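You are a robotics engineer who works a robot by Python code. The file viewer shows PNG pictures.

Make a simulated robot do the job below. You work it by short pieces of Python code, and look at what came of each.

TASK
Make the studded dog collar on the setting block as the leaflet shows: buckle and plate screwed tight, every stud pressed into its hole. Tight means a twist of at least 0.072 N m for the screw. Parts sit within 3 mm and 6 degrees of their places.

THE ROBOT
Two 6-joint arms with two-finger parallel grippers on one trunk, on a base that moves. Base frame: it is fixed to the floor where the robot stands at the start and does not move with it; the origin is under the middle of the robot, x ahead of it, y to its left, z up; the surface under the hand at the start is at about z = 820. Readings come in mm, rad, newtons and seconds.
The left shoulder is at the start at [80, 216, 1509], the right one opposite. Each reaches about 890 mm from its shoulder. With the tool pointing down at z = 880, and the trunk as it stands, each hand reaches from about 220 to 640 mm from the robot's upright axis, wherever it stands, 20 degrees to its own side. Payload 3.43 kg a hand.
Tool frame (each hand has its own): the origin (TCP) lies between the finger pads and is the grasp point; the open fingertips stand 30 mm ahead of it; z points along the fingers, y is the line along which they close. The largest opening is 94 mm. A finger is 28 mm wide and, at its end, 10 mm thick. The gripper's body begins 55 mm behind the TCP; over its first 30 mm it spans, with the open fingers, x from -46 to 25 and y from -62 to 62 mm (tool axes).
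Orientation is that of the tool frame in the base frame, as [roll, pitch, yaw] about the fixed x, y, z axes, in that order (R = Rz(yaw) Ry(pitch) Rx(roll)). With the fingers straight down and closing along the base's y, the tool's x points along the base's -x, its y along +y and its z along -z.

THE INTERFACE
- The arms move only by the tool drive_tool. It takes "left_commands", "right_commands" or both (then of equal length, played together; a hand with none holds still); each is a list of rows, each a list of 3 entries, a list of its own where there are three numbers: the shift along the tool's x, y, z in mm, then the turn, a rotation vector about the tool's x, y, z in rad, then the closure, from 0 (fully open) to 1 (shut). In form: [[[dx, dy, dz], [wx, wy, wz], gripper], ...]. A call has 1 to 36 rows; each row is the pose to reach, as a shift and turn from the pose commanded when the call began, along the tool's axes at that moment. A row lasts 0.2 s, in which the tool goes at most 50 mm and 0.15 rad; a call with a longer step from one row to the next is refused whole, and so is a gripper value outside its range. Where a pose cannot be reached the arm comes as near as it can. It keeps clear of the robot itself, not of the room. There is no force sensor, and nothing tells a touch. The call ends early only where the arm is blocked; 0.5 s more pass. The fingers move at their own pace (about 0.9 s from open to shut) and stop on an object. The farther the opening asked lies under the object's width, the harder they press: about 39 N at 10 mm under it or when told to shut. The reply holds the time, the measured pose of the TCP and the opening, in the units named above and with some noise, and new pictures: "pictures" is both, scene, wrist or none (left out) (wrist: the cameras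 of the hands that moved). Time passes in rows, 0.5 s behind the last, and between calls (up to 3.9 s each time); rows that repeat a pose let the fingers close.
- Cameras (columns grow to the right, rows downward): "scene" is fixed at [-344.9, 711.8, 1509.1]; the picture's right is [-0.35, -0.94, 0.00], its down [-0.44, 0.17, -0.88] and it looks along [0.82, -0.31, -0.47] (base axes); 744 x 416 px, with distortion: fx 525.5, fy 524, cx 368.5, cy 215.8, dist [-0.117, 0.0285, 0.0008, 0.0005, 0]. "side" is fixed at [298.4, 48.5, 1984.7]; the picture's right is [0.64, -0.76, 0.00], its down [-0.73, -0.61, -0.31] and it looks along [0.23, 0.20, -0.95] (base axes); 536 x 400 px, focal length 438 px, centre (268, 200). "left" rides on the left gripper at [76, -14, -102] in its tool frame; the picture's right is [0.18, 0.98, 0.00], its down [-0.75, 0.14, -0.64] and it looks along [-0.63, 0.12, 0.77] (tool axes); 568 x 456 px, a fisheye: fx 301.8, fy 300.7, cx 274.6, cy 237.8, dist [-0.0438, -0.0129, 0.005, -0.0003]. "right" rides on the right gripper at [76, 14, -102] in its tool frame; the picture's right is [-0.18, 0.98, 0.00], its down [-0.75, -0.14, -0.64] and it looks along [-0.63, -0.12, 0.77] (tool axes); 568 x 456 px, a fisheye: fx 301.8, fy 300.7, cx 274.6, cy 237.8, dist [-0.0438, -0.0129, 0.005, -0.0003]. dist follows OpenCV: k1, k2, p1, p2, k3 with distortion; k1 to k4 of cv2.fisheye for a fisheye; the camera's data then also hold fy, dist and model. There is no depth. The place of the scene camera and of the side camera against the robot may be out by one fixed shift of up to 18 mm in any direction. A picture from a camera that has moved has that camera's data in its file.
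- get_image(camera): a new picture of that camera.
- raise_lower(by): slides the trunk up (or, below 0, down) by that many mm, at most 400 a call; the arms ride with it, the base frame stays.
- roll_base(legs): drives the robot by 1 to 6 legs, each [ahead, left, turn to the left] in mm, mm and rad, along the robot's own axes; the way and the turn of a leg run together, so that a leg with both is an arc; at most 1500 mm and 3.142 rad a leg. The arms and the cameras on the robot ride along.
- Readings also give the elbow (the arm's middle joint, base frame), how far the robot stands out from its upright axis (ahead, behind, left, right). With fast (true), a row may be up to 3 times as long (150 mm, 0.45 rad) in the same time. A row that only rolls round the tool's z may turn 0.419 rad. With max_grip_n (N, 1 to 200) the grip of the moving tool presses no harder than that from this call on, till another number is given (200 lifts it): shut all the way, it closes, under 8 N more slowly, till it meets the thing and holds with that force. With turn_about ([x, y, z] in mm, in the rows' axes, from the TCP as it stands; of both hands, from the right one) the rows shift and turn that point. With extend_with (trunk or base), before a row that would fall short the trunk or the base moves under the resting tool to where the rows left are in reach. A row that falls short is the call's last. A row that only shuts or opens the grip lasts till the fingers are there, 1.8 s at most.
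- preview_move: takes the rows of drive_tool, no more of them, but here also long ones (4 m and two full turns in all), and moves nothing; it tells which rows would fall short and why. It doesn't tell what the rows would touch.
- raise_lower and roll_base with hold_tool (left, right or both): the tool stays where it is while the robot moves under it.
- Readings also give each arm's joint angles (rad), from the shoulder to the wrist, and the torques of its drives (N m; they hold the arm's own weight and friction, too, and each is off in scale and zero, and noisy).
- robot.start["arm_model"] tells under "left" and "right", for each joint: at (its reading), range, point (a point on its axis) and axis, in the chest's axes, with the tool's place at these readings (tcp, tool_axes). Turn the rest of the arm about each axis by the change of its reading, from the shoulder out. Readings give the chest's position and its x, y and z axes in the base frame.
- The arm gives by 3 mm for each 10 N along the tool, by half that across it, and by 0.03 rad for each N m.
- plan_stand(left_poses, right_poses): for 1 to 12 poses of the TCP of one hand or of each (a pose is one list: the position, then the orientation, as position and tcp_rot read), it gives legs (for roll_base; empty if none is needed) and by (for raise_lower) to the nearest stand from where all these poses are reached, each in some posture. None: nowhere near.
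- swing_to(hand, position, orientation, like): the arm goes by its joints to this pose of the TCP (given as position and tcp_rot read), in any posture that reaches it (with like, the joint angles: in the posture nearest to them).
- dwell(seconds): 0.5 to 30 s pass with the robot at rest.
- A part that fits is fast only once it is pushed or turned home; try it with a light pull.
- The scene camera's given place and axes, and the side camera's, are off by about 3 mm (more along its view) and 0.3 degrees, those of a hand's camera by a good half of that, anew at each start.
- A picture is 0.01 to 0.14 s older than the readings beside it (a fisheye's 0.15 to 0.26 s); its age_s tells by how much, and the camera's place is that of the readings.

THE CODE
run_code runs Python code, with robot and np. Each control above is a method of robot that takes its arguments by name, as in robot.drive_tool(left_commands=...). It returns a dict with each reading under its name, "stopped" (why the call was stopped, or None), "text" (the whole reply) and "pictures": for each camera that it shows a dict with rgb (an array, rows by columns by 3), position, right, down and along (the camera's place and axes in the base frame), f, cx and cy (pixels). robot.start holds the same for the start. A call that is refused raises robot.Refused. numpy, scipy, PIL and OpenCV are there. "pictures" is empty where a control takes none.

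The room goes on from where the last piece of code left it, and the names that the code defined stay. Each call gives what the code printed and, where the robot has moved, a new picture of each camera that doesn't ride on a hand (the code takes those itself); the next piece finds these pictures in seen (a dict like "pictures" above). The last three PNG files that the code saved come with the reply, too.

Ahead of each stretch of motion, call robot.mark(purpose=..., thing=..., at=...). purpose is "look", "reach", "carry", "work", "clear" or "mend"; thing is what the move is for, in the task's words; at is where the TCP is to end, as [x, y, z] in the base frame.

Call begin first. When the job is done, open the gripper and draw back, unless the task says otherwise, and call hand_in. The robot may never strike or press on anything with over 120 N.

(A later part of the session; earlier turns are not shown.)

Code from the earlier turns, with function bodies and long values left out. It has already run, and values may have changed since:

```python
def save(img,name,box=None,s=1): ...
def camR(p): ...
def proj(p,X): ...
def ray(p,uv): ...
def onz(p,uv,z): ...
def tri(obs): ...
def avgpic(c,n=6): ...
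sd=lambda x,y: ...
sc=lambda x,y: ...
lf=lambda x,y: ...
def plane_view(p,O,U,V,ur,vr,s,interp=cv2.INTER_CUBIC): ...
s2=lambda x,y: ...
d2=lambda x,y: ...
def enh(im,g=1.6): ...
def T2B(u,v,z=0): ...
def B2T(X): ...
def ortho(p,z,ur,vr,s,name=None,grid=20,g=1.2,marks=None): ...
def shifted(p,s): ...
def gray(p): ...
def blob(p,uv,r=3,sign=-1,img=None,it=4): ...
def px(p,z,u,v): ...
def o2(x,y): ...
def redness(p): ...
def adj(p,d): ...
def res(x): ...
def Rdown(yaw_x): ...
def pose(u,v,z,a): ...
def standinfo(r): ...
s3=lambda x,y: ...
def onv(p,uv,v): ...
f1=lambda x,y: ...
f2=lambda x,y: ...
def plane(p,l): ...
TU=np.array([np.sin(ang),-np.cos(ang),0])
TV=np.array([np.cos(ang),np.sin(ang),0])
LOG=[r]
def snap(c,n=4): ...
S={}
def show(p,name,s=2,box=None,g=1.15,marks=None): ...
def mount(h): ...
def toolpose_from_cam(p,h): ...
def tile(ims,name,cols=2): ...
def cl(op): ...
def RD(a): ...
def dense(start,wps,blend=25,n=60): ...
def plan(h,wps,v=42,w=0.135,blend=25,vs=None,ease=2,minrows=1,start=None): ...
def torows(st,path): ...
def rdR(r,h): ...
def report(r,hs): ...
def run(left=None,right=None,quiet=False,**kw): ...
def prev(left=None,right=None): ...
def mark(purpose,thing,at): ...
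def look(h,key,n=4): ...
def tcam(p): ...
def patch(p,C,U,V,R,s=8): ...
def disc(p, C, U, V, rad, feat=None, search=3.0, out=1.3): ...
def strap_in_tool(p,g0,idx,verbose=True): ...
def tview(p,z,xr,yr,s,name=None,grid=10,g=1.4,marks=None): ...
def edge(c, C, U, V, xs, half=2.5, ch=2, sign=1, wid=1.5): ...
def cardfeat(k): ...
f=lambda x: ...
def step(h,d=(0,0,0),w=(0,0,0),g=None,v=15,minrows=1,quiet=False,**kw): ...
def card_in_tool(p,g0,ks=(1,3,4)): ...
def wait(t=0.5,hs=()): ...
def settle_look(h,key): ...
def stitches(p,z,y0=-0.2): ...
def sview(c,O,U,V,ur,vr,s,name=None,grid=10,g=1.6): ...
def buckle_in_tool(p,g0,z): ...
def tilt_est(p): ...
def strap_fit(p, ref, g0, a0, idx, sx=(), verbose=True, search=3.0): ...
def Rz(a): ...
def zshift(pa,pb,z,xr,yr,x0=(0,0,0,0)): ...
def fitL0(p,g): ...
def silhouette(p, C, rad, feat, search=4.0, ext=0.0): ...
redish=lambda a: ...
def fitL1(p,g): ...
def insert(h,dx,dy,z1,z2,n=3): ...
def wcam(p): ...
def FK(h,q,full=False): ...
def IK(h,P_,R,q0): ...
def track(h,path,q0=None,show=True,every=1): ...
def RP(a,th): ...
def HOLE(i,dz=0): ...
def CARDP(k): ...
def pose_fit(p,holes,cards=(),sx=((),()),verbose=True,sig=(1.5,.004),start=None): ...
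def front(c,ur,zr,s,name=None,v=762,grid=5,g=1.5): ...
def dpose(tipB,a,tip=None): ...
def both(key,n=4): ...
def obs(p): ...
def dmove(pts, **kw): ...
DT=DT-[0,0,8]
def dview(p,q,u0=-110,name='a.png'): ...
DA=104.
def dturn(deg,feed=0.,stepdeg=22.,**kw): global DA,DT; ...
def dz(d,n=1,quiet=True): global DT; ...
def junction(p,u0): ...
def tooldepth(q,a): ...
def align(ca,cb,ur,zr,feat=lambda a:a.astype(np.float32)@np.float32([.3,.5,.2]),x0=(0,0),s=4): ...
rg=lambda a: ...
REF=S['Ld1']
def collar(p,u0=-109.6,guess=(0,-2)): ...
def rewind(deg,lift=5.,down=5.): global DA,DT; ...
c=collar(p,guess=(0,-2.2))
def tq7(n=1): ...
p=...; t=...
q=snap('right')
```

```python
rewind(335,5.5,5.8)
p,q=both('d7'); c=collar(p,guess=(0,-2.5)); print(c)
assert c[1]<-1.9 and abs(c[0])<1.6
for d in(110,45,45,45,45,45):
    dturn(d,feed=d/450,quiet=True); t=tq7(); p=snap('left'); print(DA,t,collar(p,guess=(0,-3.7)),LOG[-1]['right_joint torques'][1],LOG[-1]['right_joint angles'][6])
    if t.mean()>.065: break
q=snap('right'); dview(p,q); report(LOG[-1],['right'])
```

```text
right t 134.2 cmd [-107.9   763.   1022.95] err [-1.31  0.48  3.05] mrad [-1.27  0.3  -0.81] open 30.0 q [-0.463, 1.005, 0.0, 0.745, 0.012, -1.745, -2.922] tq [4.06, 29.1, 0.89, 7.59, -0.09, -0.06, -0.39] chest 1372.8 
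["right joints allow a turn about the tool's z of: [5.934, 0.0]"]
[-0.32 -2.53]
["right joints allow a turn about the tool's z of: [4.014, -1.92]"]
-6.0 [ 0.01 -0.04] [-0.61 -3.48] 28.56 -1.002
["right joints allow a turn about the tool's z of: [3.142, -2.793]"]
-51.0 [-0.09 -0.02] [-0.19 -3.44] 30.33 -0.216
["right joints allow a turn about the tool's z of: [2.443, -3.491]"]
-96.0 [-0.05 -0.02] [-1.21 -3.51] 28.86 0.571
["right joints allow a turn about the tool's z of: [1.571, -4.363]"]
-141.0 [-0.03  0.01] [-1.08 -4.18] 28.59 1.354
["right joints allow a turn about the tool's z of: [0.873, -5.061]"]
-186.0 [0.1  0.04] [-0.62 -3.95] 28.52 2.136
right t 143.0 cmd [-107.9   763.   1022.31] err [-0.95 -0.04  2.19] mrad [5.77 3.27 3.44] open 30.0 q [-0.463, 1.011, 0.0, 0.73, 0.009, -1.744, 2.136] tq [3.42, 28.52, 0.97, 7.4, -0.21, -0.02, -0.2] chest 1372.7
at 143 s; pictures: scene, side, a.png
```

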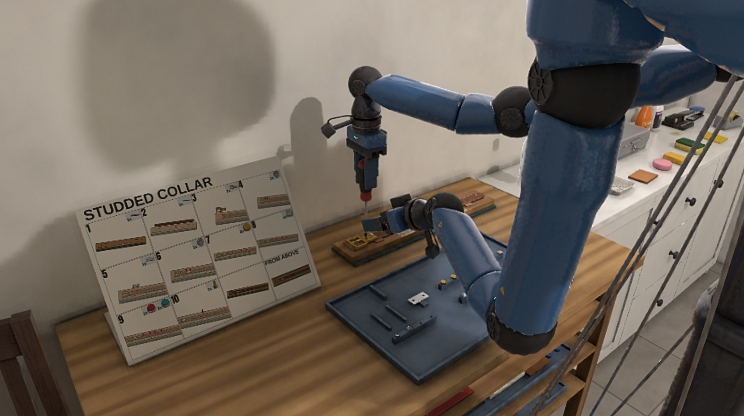

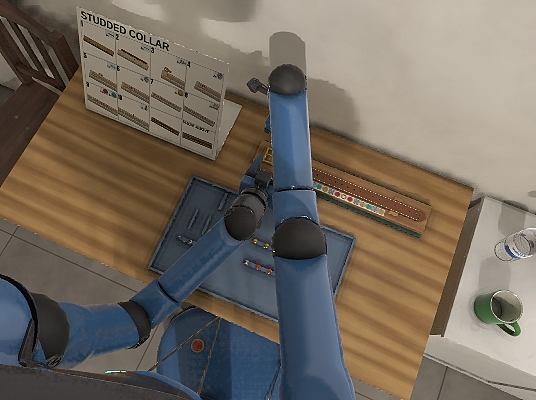

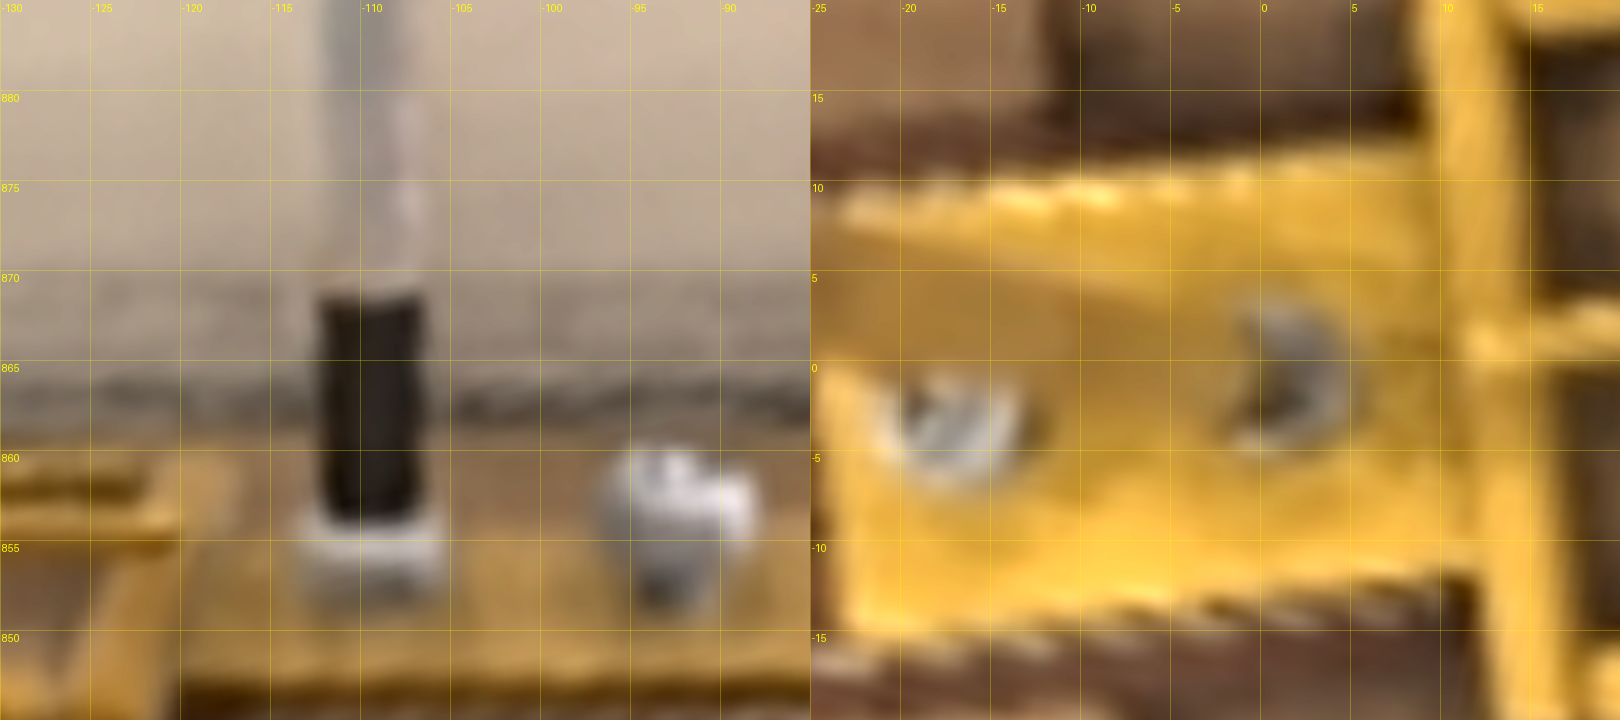

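```python
dturn(20,feed=0.0,stepdeg=10); t=tq7(3); p=snap('left'); print(DA,t,collar(p,guess=(0,-3.9)),LOG[-1]['right_joint torques'][1],LOG[-1]['right_joint angles'][6])
q=snap('right'); dview(p,q)
```

```text
right t 143.7 cmd [-107.9   763.   1022.31] err [-0.96  0.27  2.09] mrad [1.61 2.38 1.52] open 30.0 q [-0.463, 1.012, 0.0, 0.73, 0.01, -1.744, 2.487] tq [3.27, 30.64, 0.18, 7.98, -0.27, -0.2, -0.22] chest 1372.7 
["right joints allow a turn about the tool's z of: [0.524, -5.411]"]
-206.0 [ 0.02 -0.02  0.01  0.01] [-0.25 -3.95] 29.65 2.487
at 145 s; pictures: scene, side, a.png
```

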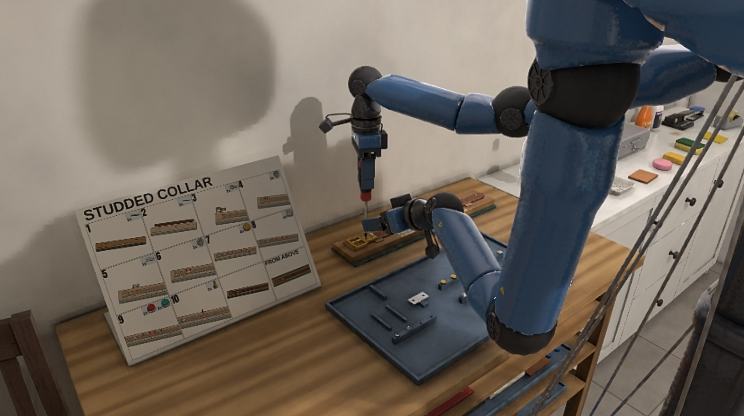

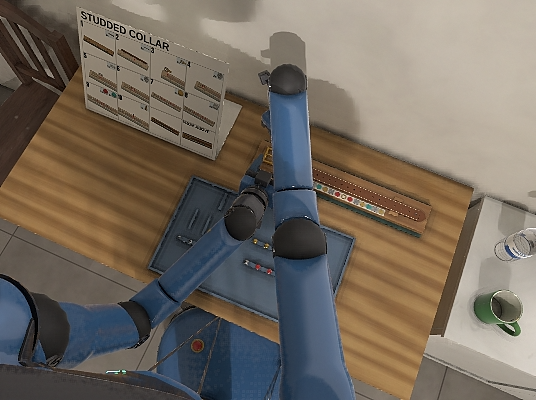

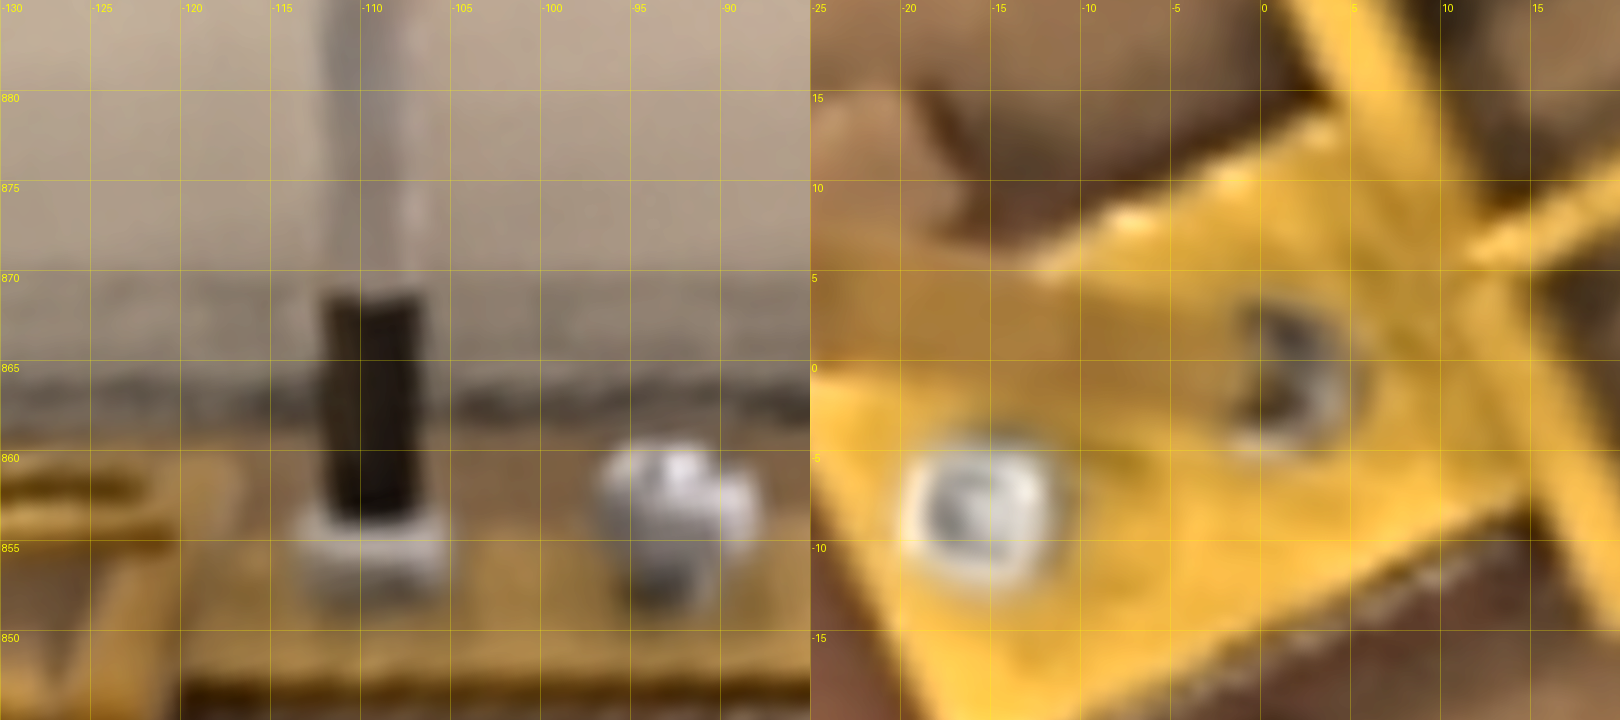

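```python
rewind(270,5.5,5.7)
p,q=both('d8'); c=collar(p,guess=(0,-3.5)); print(c)
assert c[1]<-2.5 and abs(c[0])<1.6
SEQ=[]
for d in(60,45,45,45,45,45):
    r=dturn(d,feed=d/500,quiet=True); t=tq7(); p=snap('left'); q=snap('right'); SEQ.append((p,q)); print(DA,t,collar(p,guess=(0,-4.2)),LOG[-1]['right_joint torques'][1],r['right_joint angles'][6],LOG[-1]['right_joint angles'][6])
    if t.mean()>.08: break
tile([front(obs(p),(-120,-85),(845,875),16) for p,q in SEQ],'a.png',3)
tile([show(q,'t.png',3,(200,120,360,300),1.6) for p,q in SEQ],'b.png',3)
```

```text
right t 149.0 cmd [-107.9   763.   1022.11] err [-1.39 -0.12  2.29] mrad [ 0.61 -2.97  2.32] open 30.0 q [-0.466, 1.0, 0.0, 0.752, 0.005, -1.742, -2.224] tq [2.79, 29.01, 0.69, 7.55, -0.24, 0.26, -0.33] chest 1372.8 
["right joints allow a turn about the tool's z of: [5.236, -0.698]"]
[-0.74 -3.74]
["right joints allow a turn about the tool's z of: [4.189, -1.745]"]
4.0 [ 0.01 -0.03] [-0.65 -3.78] 29.81 -1.176 -1.176
["right joints allow a turn about the tool's z of: [3.316, -2.618]"]
-41.0 [0.07 0.01] [-0.29 -4.  ] 31.02 -0.394 -0.394
["right joints allow a turn about the tool's z of: [2.618, -3.316]"]
-86.0 [-0.03 -0.01] [-1.28 -3.84] 30.82 0.394 0.394
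["right joints allow a turn about the tool's z of: [1.745, -4.189]"]
-131.0 [ 0.05 -0.03] [-0.48 -4.63] 29.07 1.18 1.18
["right joints allow a turn about the tool's z of: [1.047, -4.887]"]
-176.0 [ 0.04 -0.01] [-1.01 -4.57] 29.06 1.96 1.96
["right joints allow a turn about the tool's z of: [0.175, -5.76]"]
-221.0 [0.04 0.02] [-0.34 -4.61] 29.14 2.747 2.747
at 159 s; pictures: scene, side, a.png, t.png, b.png
```

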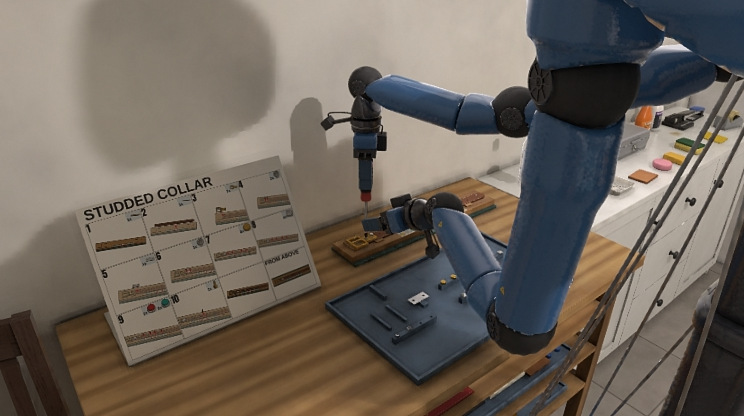

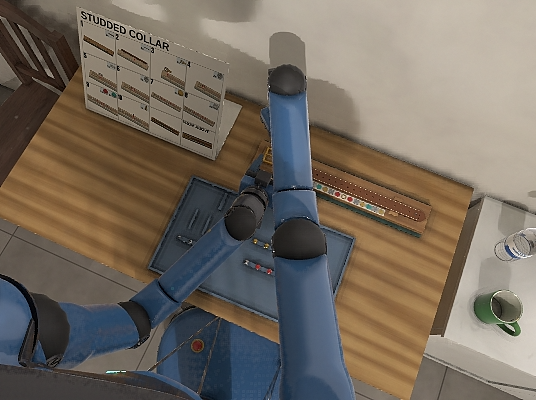

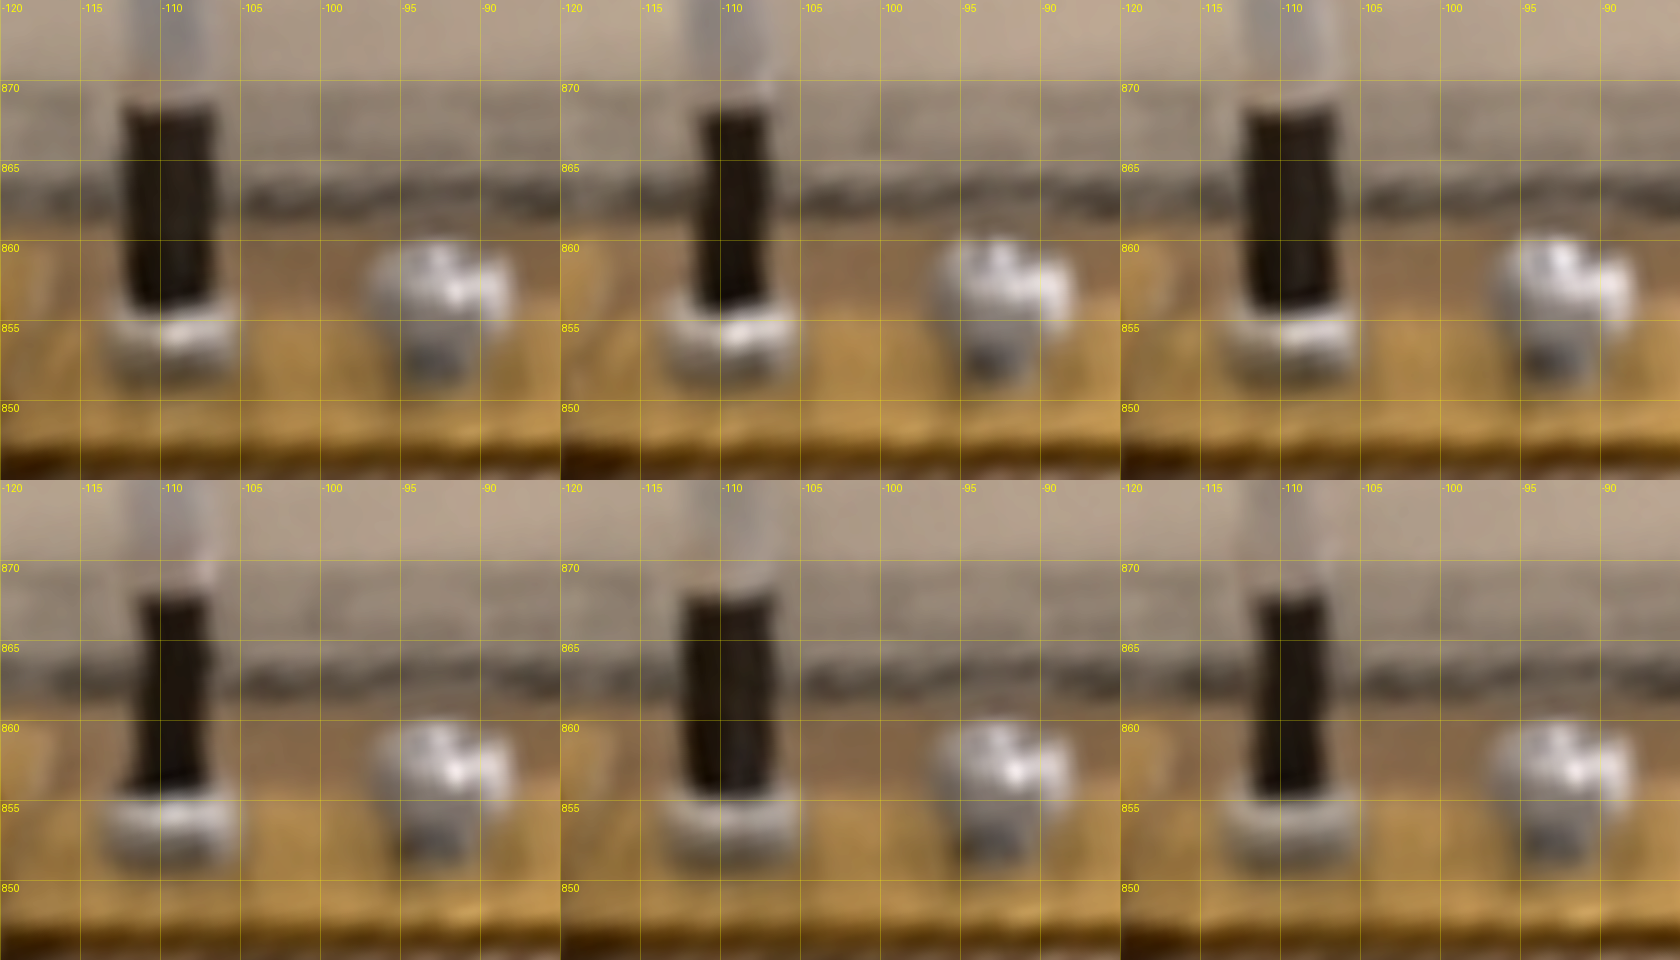

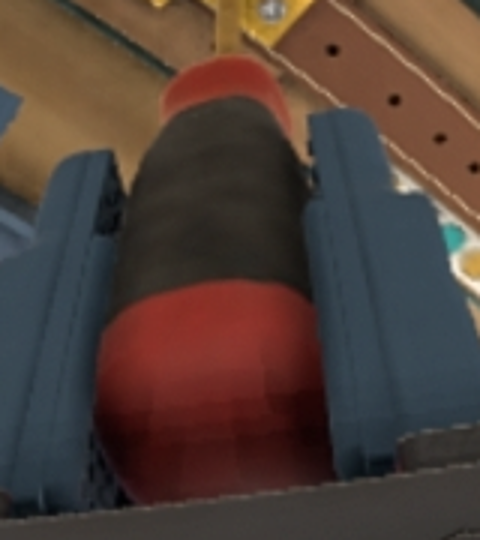

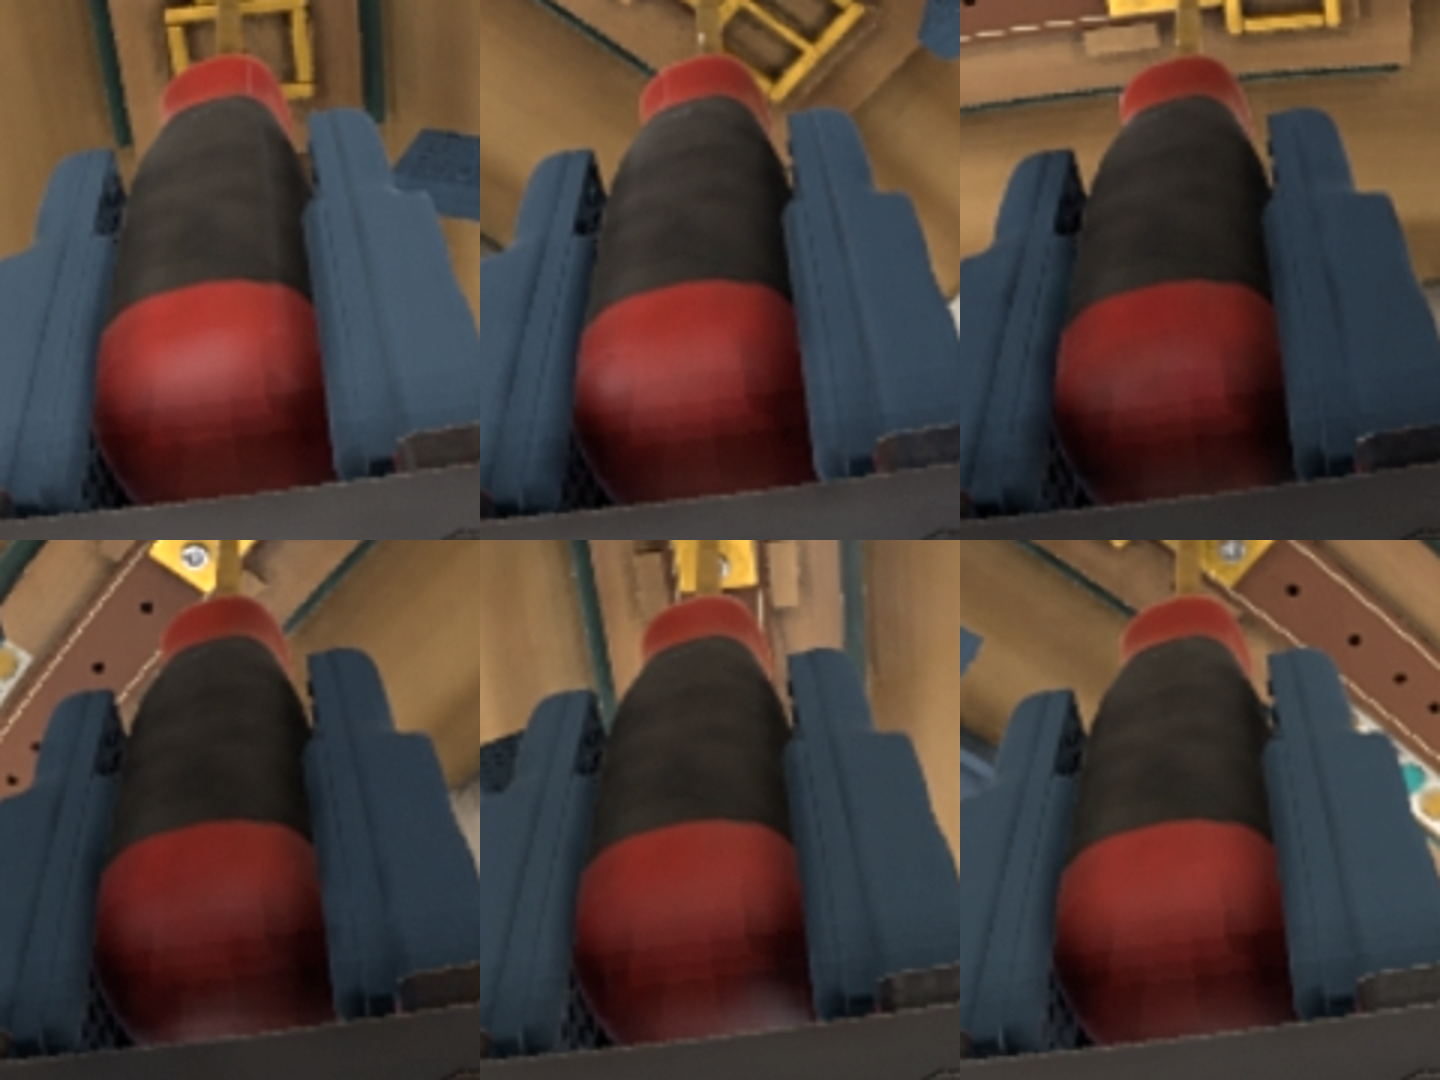

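```python
import inspect
print(DA,DT,B2T(DT) if abs(DT[0])>200 else DT)
```

```text
-221.0 [699.81 322.61 848.73] [-107.9   763.    848.73]
at 159 s; pictures: none, as the robot has not moved
```

```python
mark('work','screw',dpose(DT,DA)[0])
r=rewind(270)
print(tq7(2)); p=snap('left',4); S['k0']=p; print(DA,collar(p,guess=(0,-4.5)))
r=dturn(110,0.2,quiet=True); t=tq7(3); print(t,t.mean()); p=snap('left',4); S['k1']=p; print(DA,collar(p,guess=(0,-4.5)), r['right_joint torques'])
tile([front(obs(S[k]),(-130,-85),(845,885),18) for k in('k0','k1')],'k01.png')
```

```text
right t 162.5 cmd [-107.9   763.   1021.54] err [ 0.27 -1.56  1.56] mrad [2.44 0.   3.12] open 30.0 q [-0.466, 0.993, 0.0, 0.763, 0.003, -1.744, -1.965] tq [3.47, 28.67, 1.36, 7.71, 0.11, -0.25, -0.27] chest 1372.8 
["right joints allow a turn about the tool's z of: [4.887, -1.047]"]
[-0.03  0.01 -0.04]
49.0 [-0.13 -4.56]
["right joints allow a turn about the tool's z of: [2.967, -2.967]"]
[0.2  0.18 0.15 0.17] 0.18
-61.0 [-0.94 -4.54] [2.72, 28.74, 0.76, 8.64, -0.04, 0.01, -0.04]
at 166 s; pictures: scene, side, k01.png
```

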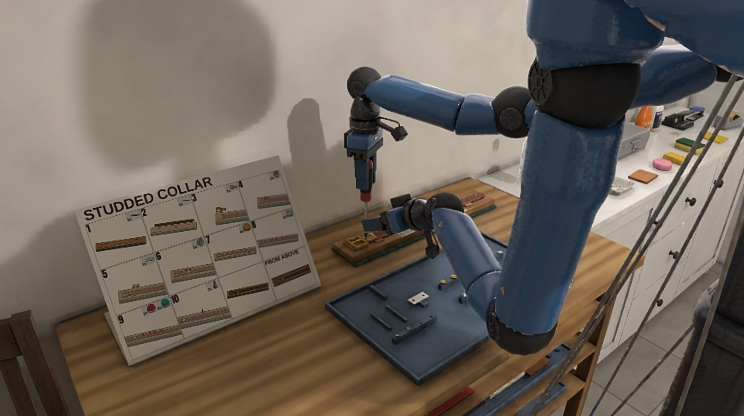

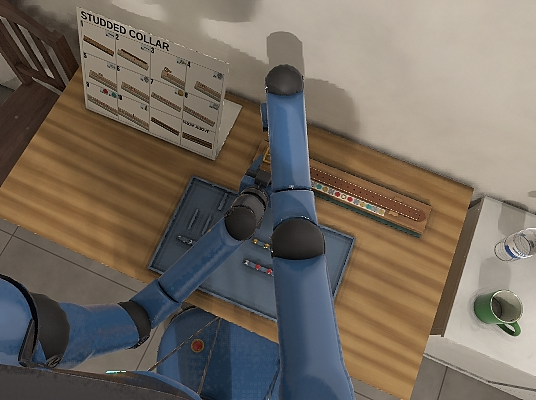

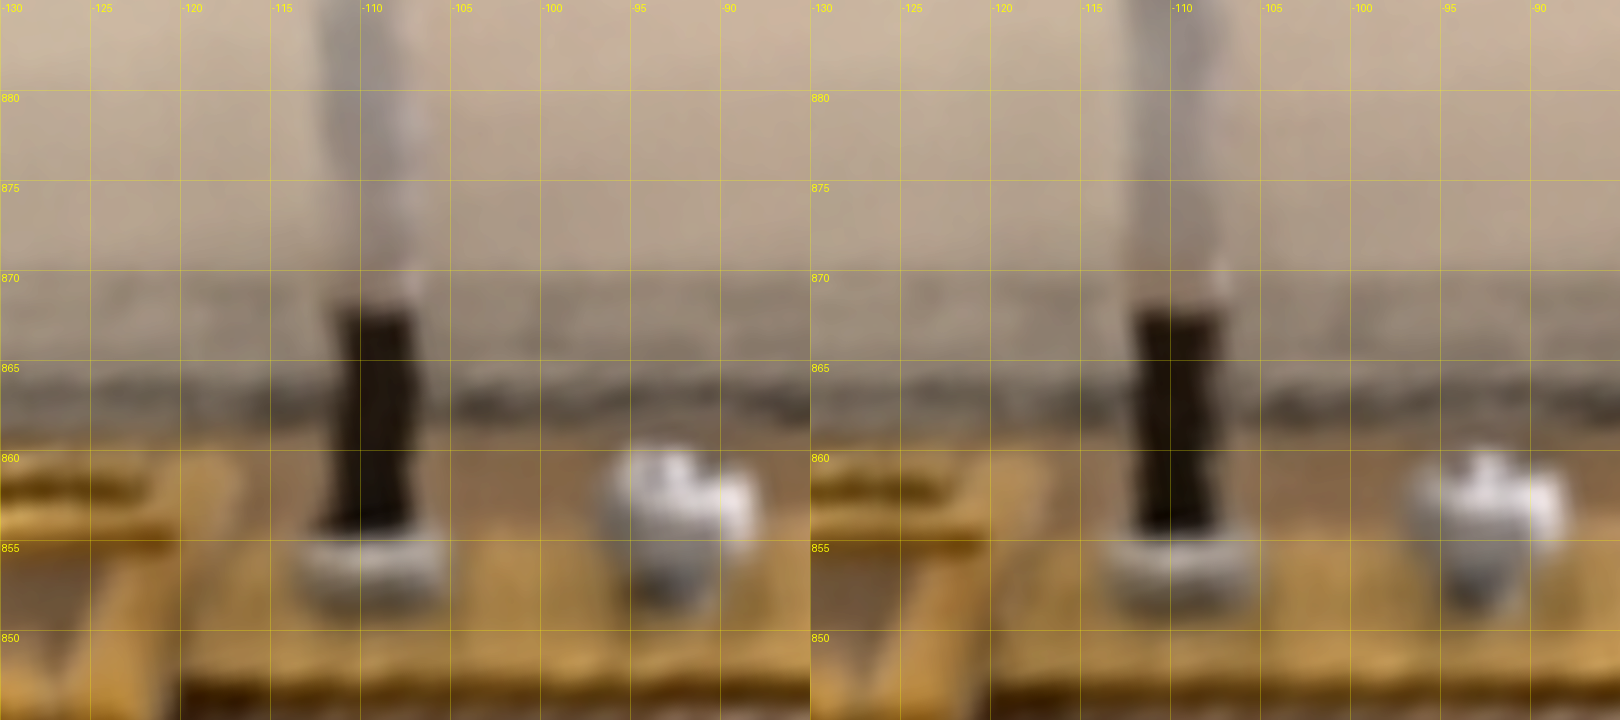

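```python
def hop(i,a1=104.,zend=853.,du=0,dv=0,zc=866.):
    global DT,DA
    tgt=HOLE(i,0)+(1.9+du)*TU+(1.0+dv)*TV
    a=DT.copy(); a[2]=zc; b=tgt.copy(); b[2]=zc
    n=max(3,int(np.ceil(abs(a1-DA)/22.))); w=np.ones(n+1); w[0]=w[-1]=.5; f=np.cumsum(w)/w.sum()
    pts=[(DT+[0,0,4],DA),(DT+[0,0,11],DA)]+[(a+(b-a)*k,DA+(a1-DA)*k) for k in f]
    for z in np.linspace(zc,zend,5)[1:]:
        c=tgt.copy(); c[2]=z; pts.append((c,a1))
    r=dmove(pts); DT,DA=pts[-1]; return r
mark('work','screw',dpose(HOLE(1,3)+1.9*TU+TV,104)[0])
r=hop(1,zend=856.)
wait(.5); p=snap('left',4); S['m0']=p; print(collar(p,u0=-92.6,guess=(0,0)))
q=look('right','m0r')
dview(p,q,-100,'m0.png')
```

```text
Traceback (most recent call last):
  File "code76", line 12, in <module>
    r=hop(1,zend=856.)
  File "code76", line 10, in hop
    r=dmove(pts); DT,DA=pts[-1]; return r
  File "code64", line 4, in dmove
    return run(right=[list(dpose(t,a))+[CMD['right'][2]] for t,a in pts],**kw)
  File "code15", line 55, in run
    r=robot.drive_tool(**args,**kw); LOG.append(r)
Refused: row 3 steps farther than a row can; nothing moved
at 166 s; pictures: scene, side
```

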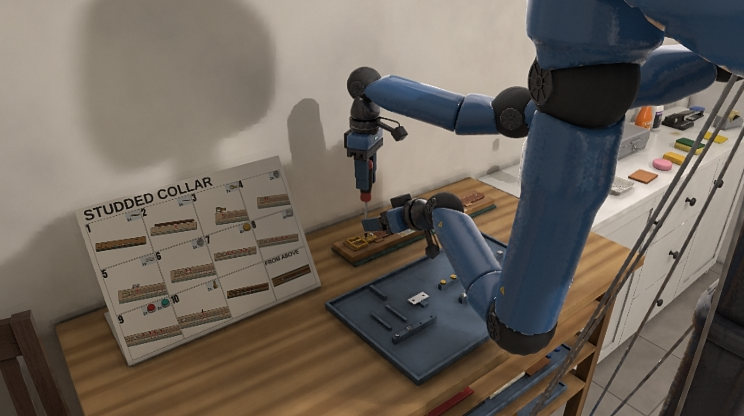

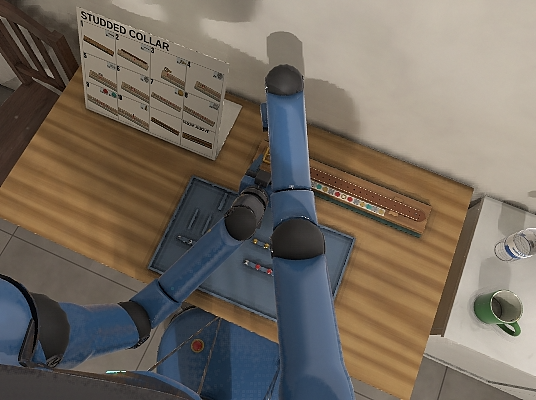

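```python
def hop(i,a1=104.,zend=853.,du=0,dv=0,zc=866.):
    global DT,DA
    tgt=HOLE(i,0)+(1.9+du)*TU+(1.0+dv)*TV
    a=DT.copy(); a[2]=zc; b=tgt.copy(); b[2]=zc
    n=max(3,int(np.ceil(abs(a1-DA)/22.))); w=np.ones(n+1); w[0]=w[-1]=.5; f=np.cumsum(w)/w.sum()
    pts=[(DT+[0,0,4],DA),(DT+[0,0,11],DA),(a,DA)]+[(a+(b-a)*k,DA+(a1-DA)*k) for k in f]
    for z in np.linspace(zc,zend,5)[1:]:
        c=tgt.copy(); c[2]=z; pts.append((c,a1))
    r=dmove(pts,fast=True); DT,DA=pts[-1]; return r
r=hop(1,zend=857.)
wait(.5); p=snap('left',4); S['m0']=p; print(collar(p,u0=-92.6,guess=(0,0)))
q=look('right','m0r')
dview(p,q,-100,'m0.png')
```

```text
right t 169.9 cmd [ -90.9   763.   1029.81] err [-1.    0.41 -1.51] mrad [-2.73 -6.24 -1.8 ] open 30.0 q [-0.442, 0.974, 0.0, 0.822, 0.005, -1.794, -2.944] tq [3.25, 33.39, 0.68, 10.1, -0.05, -0.02, -0.3] chest 1372.2 
["right joints allow a turn about the tool's z of: [5.934, 0.0]"]
[0.35 0.99]
m0r campose-cmd [-0.88  1.56  0.  ] [ 0.95 -3.32 -3.35]
at 170 s; pictures: scene, side, m0.png
```

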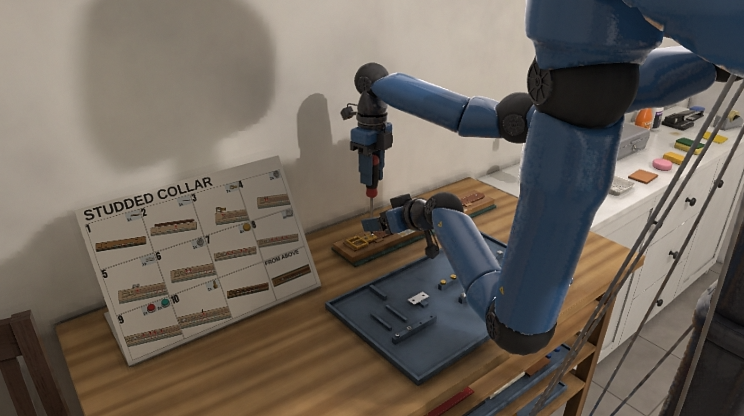

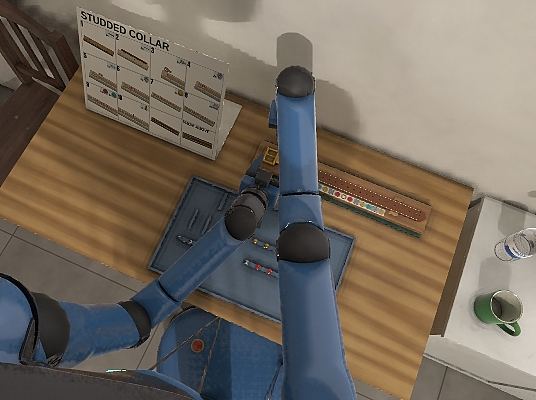

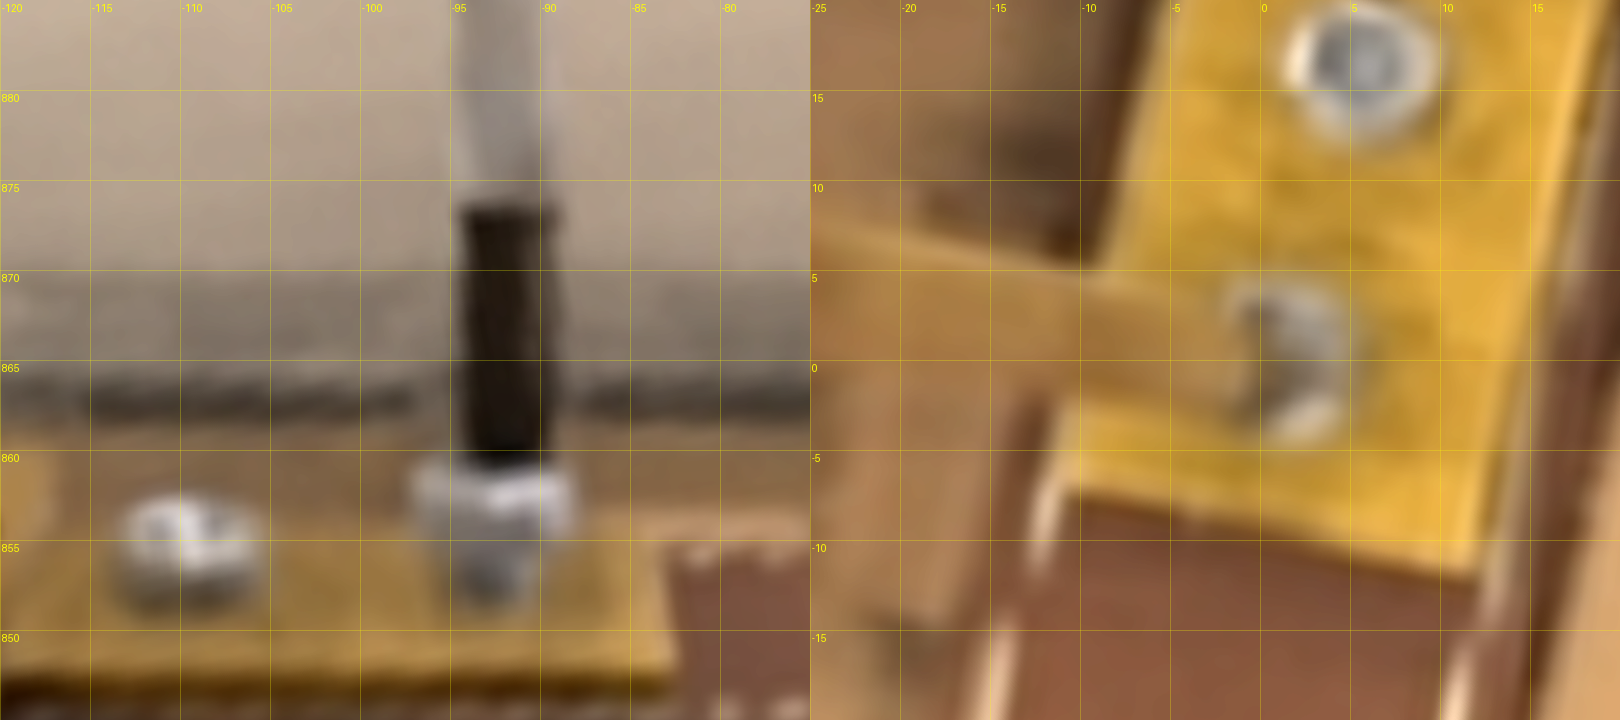

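```python
for r_ in LOG[-45:]:
    if 'right_joint angles' in r_ or True:
        k=[x for x in r_ if x.startswith('right_joint') and 'torq' not in x][0]
        print(round(r_['time'],1), round(np.degrees(r_[k][6])), r_['right_joint torques'][6], r_['right_joint torques'][1], end=' | ')
print()
DT=DT-0.4*TU
dz(3.5,2)
r=dturn(336,0.7)
print(tq7(1)); p=snap('left',4); S['m1']=p; print(DA,collar(p,u0=-92.6,guess=(0,-1.5)))
tile([front(obs(S[k]),(-120,-75),(845,885),18) for k in('m0','m1')],'m01.png')
```

```text
126.2 77 -0.25 29.98 | 126.7 77 -0.31 29.4 | 127.6 122 -0.33 30.83 | 128.1 122 -0.26 30.15 | 129.4 167 -0.26 30.55 | 129.9 168 -0.22 30.21 | 134.2 -167 -0.39 29.1 | 134.7 -167 -0.3 28.93 | 136.6 -57 -0.23 28.58 | 137.1 -57 -0.29 28.56 | 138.0 -12 -0.33 30.18 | 138.5 -12 -0.26 30.33 | 139.6 33 -0.3 29.0 | 140.1 33 -0.26 28.86 | 141.0 78 -0.27 28.4 | 141.5 78 -0.24 28.59 | 142.5 122 -0.15 29.53 | 143.0 122 -0.2 28.52 | 143.7 142 -0.22 30.64 | 144.2 142 -0.26 29.66 | 144.7 142 -0.24 30.01 | 145.2 142 -0.24 29.65 | 149.0 -127 -0.33 29.01 | 149.5 -127 -0.29 29.67 | 150.6 -67 -0.24 29.62 | 151.1 -67 -0.27 29.81 | 152.0 -23 -0.18 31.67 | 152.5 -23 -0.24 31.02 | 153.6 23 -0.27 29.74 | 154.1 23 -0.25 30.82 | 155.2 68 -0.19 28.96 | 155.7 68 -0.27 29.07 | 156.6 112 -0.21 29.25 | 157.1 112 -0.25 29.06 | 158.2 157 -0.2 29.3 | 158.7 157 -0.22 29.14 | 162.5 -113 -0.27 28.67 | 163.0 -113 -0.24 28.64 | 163.5 -113 -0.29 28.69 | 165.0 -3 -0.04 28.74 | 165.5 -3 -0.06 28.82 | 166.0 -3 -0.09 29.49 | 166.5 -3 -0.07 28.85 | 169.9 -169 -0.3 33.39 | 170.4 -169 -0.25 33.87 | 
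["right joints allow a turn about the tool's z of: [5.934, 0.0]"]
right t 174.9 cmd [ -91.3   763.   1025.61] err [-1.21 -0.56  0.29] mrad [-1.11  1.16 -3.69] open 30.0 q [-0.438, 0.974, 0.0, 0.81, 0.012, -1.785, 2.92] tq [3.37, 31.64, 1.22, 8.37, -0.05, 0.05, -0.24] chest 1372.6 
["right joints allow a turn about the tool's z of: [0.0, -5.934]"]
[0.01 0.02]
-232.0 [-0.1  -1.97]
at 175 s; pictures: scene, side, m01.png
```

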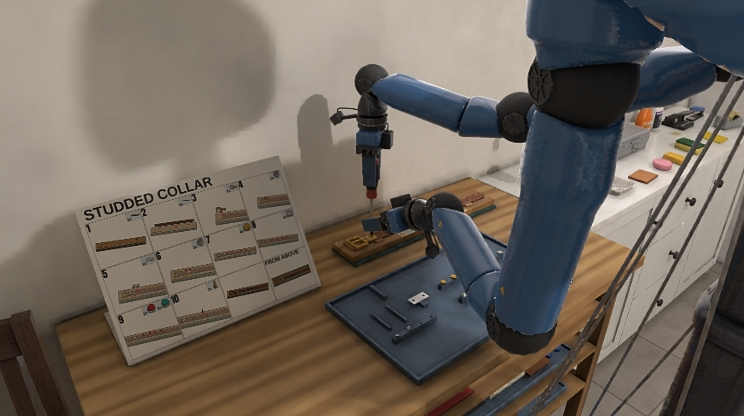

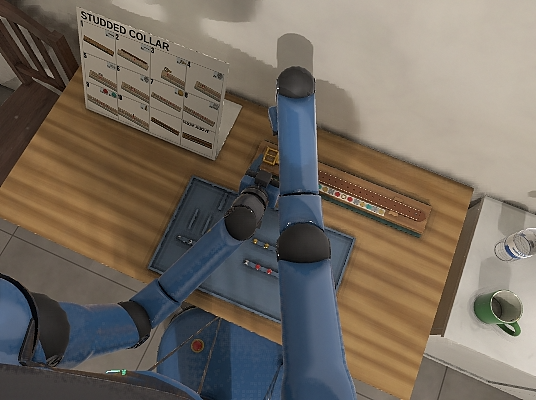

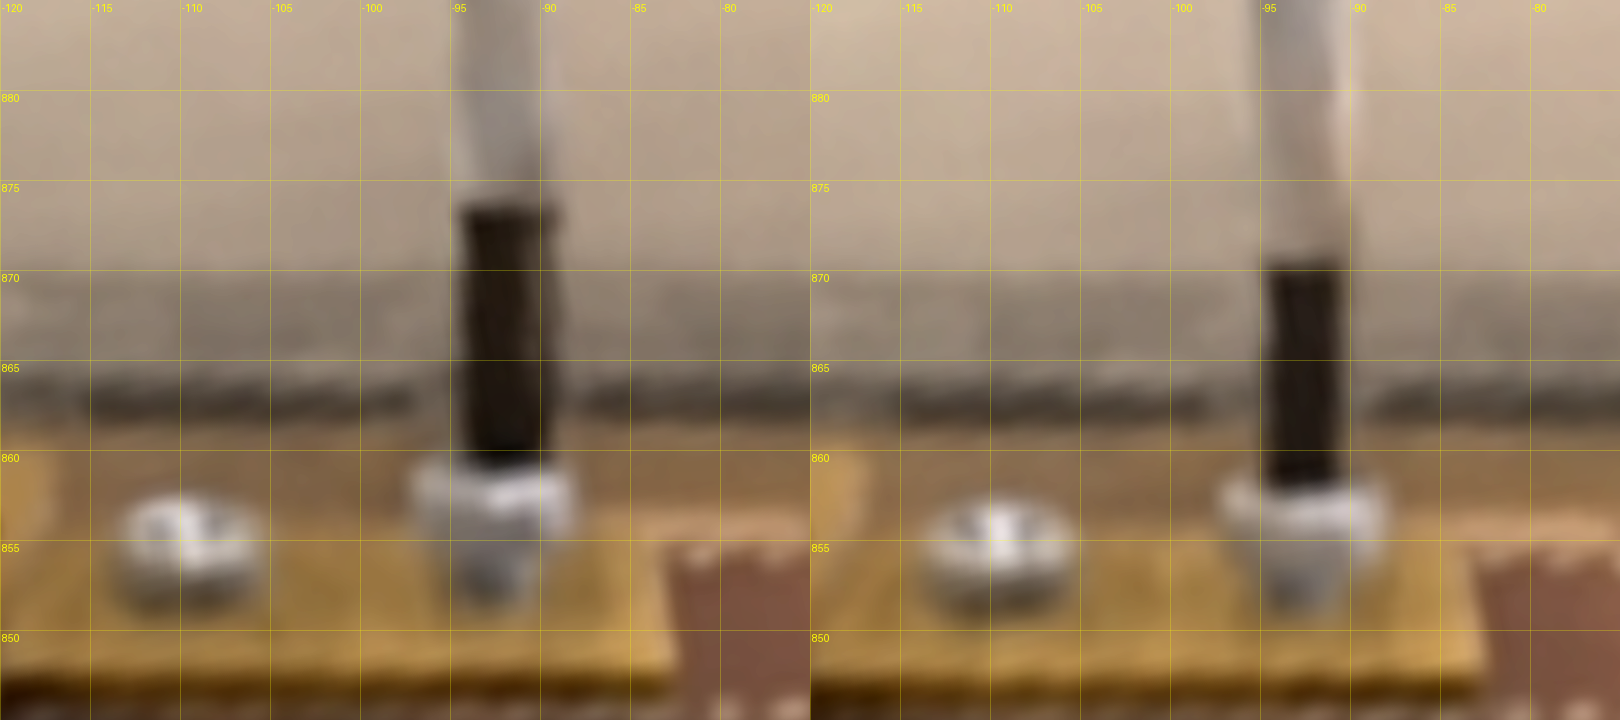

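```python
def stroke(deg=270,feed=0.6,back=270,lift=4.5,extra=0.):
    # rewind and turn in one flowing call
    global DT,DA
    n=int(np.ceil(back/23.)); w=np.ones(n+1); w[0]=w[-1]=.5; f=np.cumsum(w)/w.sum()
    up=DT+[0,0,lift]
    pts=[(DT+[0,0,lift*.6],DA),(up,DA)]+[(up,DA+back*k) for k in f]+[(up-[0,0,(lift+extra)*k],DA+back) for k in(.5,1)]
    t0,a0=pts[-1]
    n=max(1,int(np.ceil(deg/22.))); f=np.arange(1,n+1)/n
    if n>=5:
        w=np.ones(n+1); w[0]=w[-1]=.5; f=np.cumsum(w)/w.sum()
    pts+=[(t0-[0,0,feed*k],a0-deg*k) for k in f]
    r=dmove(pts,quiet=True); DT,DA=pts[-1]; return r
for j in range(3):
    r=stroke(270,0.6,extra=0.5,lift=4.5+0.2*j)
    p=snap('left',4); S['m%d'%(j+2)]=p
    print(round(r['time'],1),DA,B2T(DT),r['right_joint torques'],collar(p,u0=-92.6,guess=(0,-2.5-.6*j)))
tile([front(obs(S[k]),(-120,-75),(845,885),18) for k in('m2','m4')],'m24.png')
```

```text
["right joints allow a turn about the tool's z of: [0.0, -5.934]"]
181.9 -232.0 [-91.3 763.  851.7] [3.41, 31.27, 0.7, 8.66, -0.08, -0.1, -0.25] [-0.38 -2.43]
["right joints allow a turn about the tool's z of: [0.0, -5.934]"]
188.6 -232.0 [-91.3 763.  850.6] [3.32, 29.16, 0.72, 8.46, -0.04, -0.04, -0.37] [-0.25 -3.27]
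["right joints allow a turn about the tool's z of: [0.0, -5.934]"]
195.2 -232.0 [-91.3 763.  849.5] [3.35, 30.25, 0.84, 9.04, 0.0, -0.11, -0.24] [-0.39 -3.69]
at 195 s; pictures: scene, side, m24.png
```

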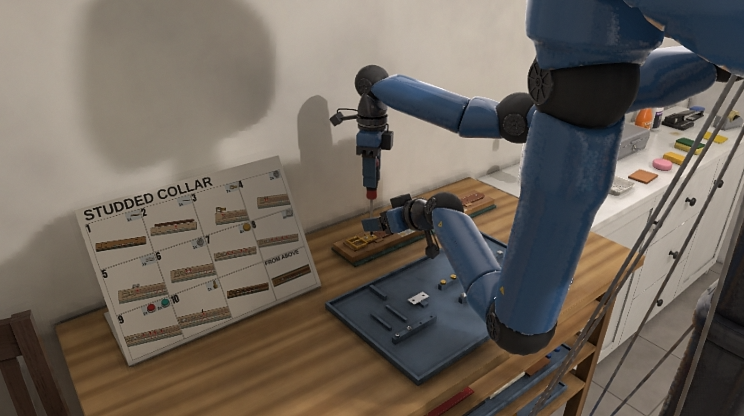

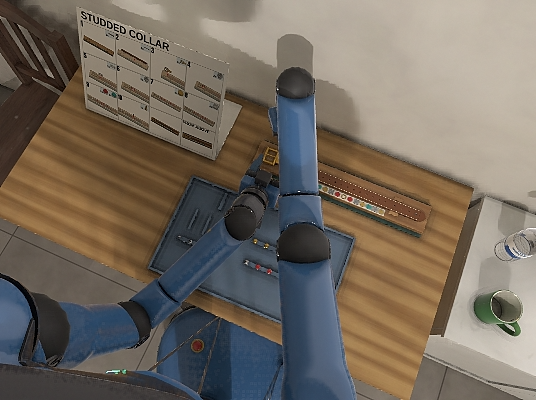

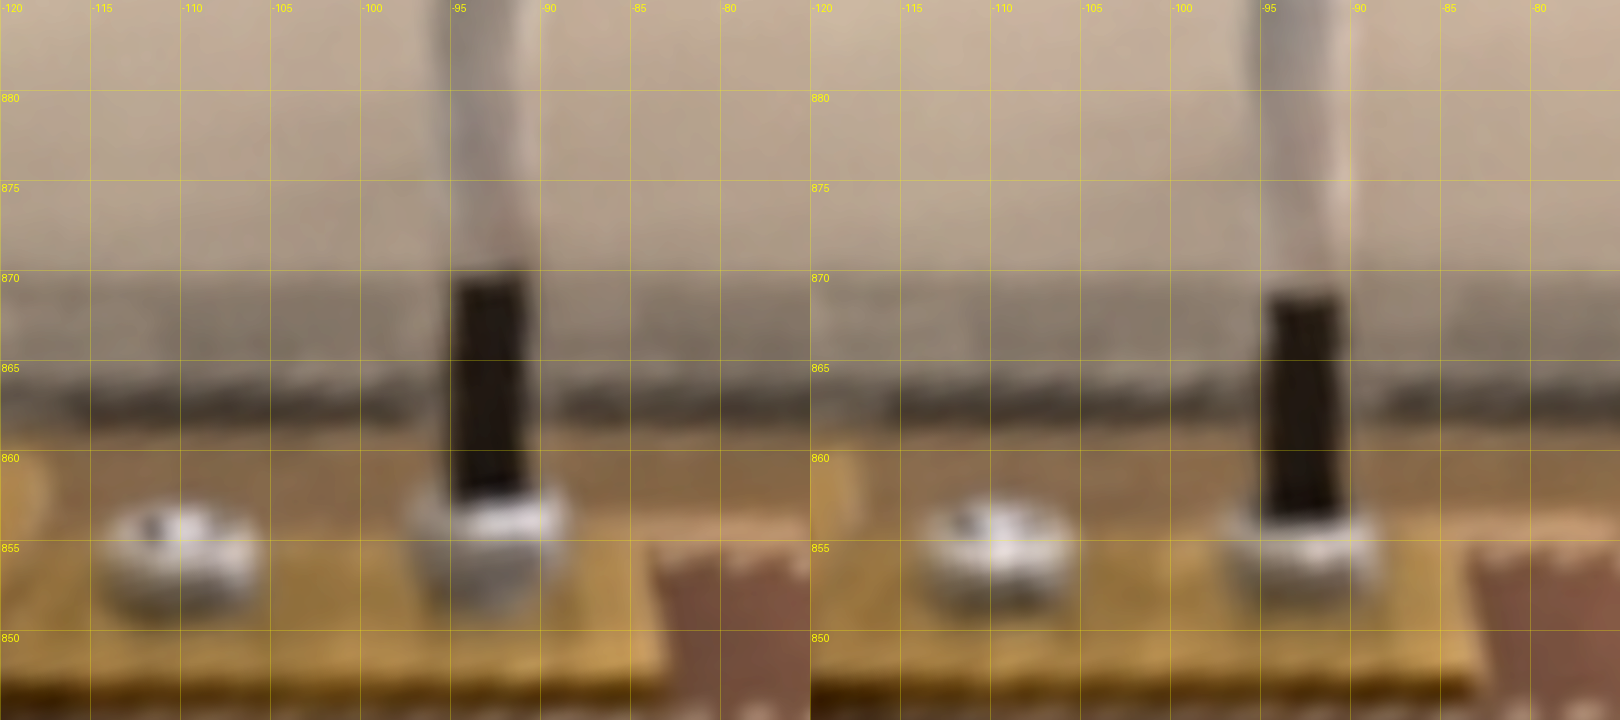

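```python
r=stroke(270,0.6,extra=0.3,lift=5)
t=tq7(1); p=snap('left',4); S['m5']=p
print(round(r['time'],1),DA,B2T(DT),t,collar(p,u0=-92.6,guess=(0,-4.3)))
```

```text
["right joints allow a turn about the tool's z of: [0.0, -5.934]"]
201.7 -232.0 [-91.3 763.  848.6] [ 0.08 -0.04] [-0.3  -4.24]
at 202 s; pictures: scene, side
```

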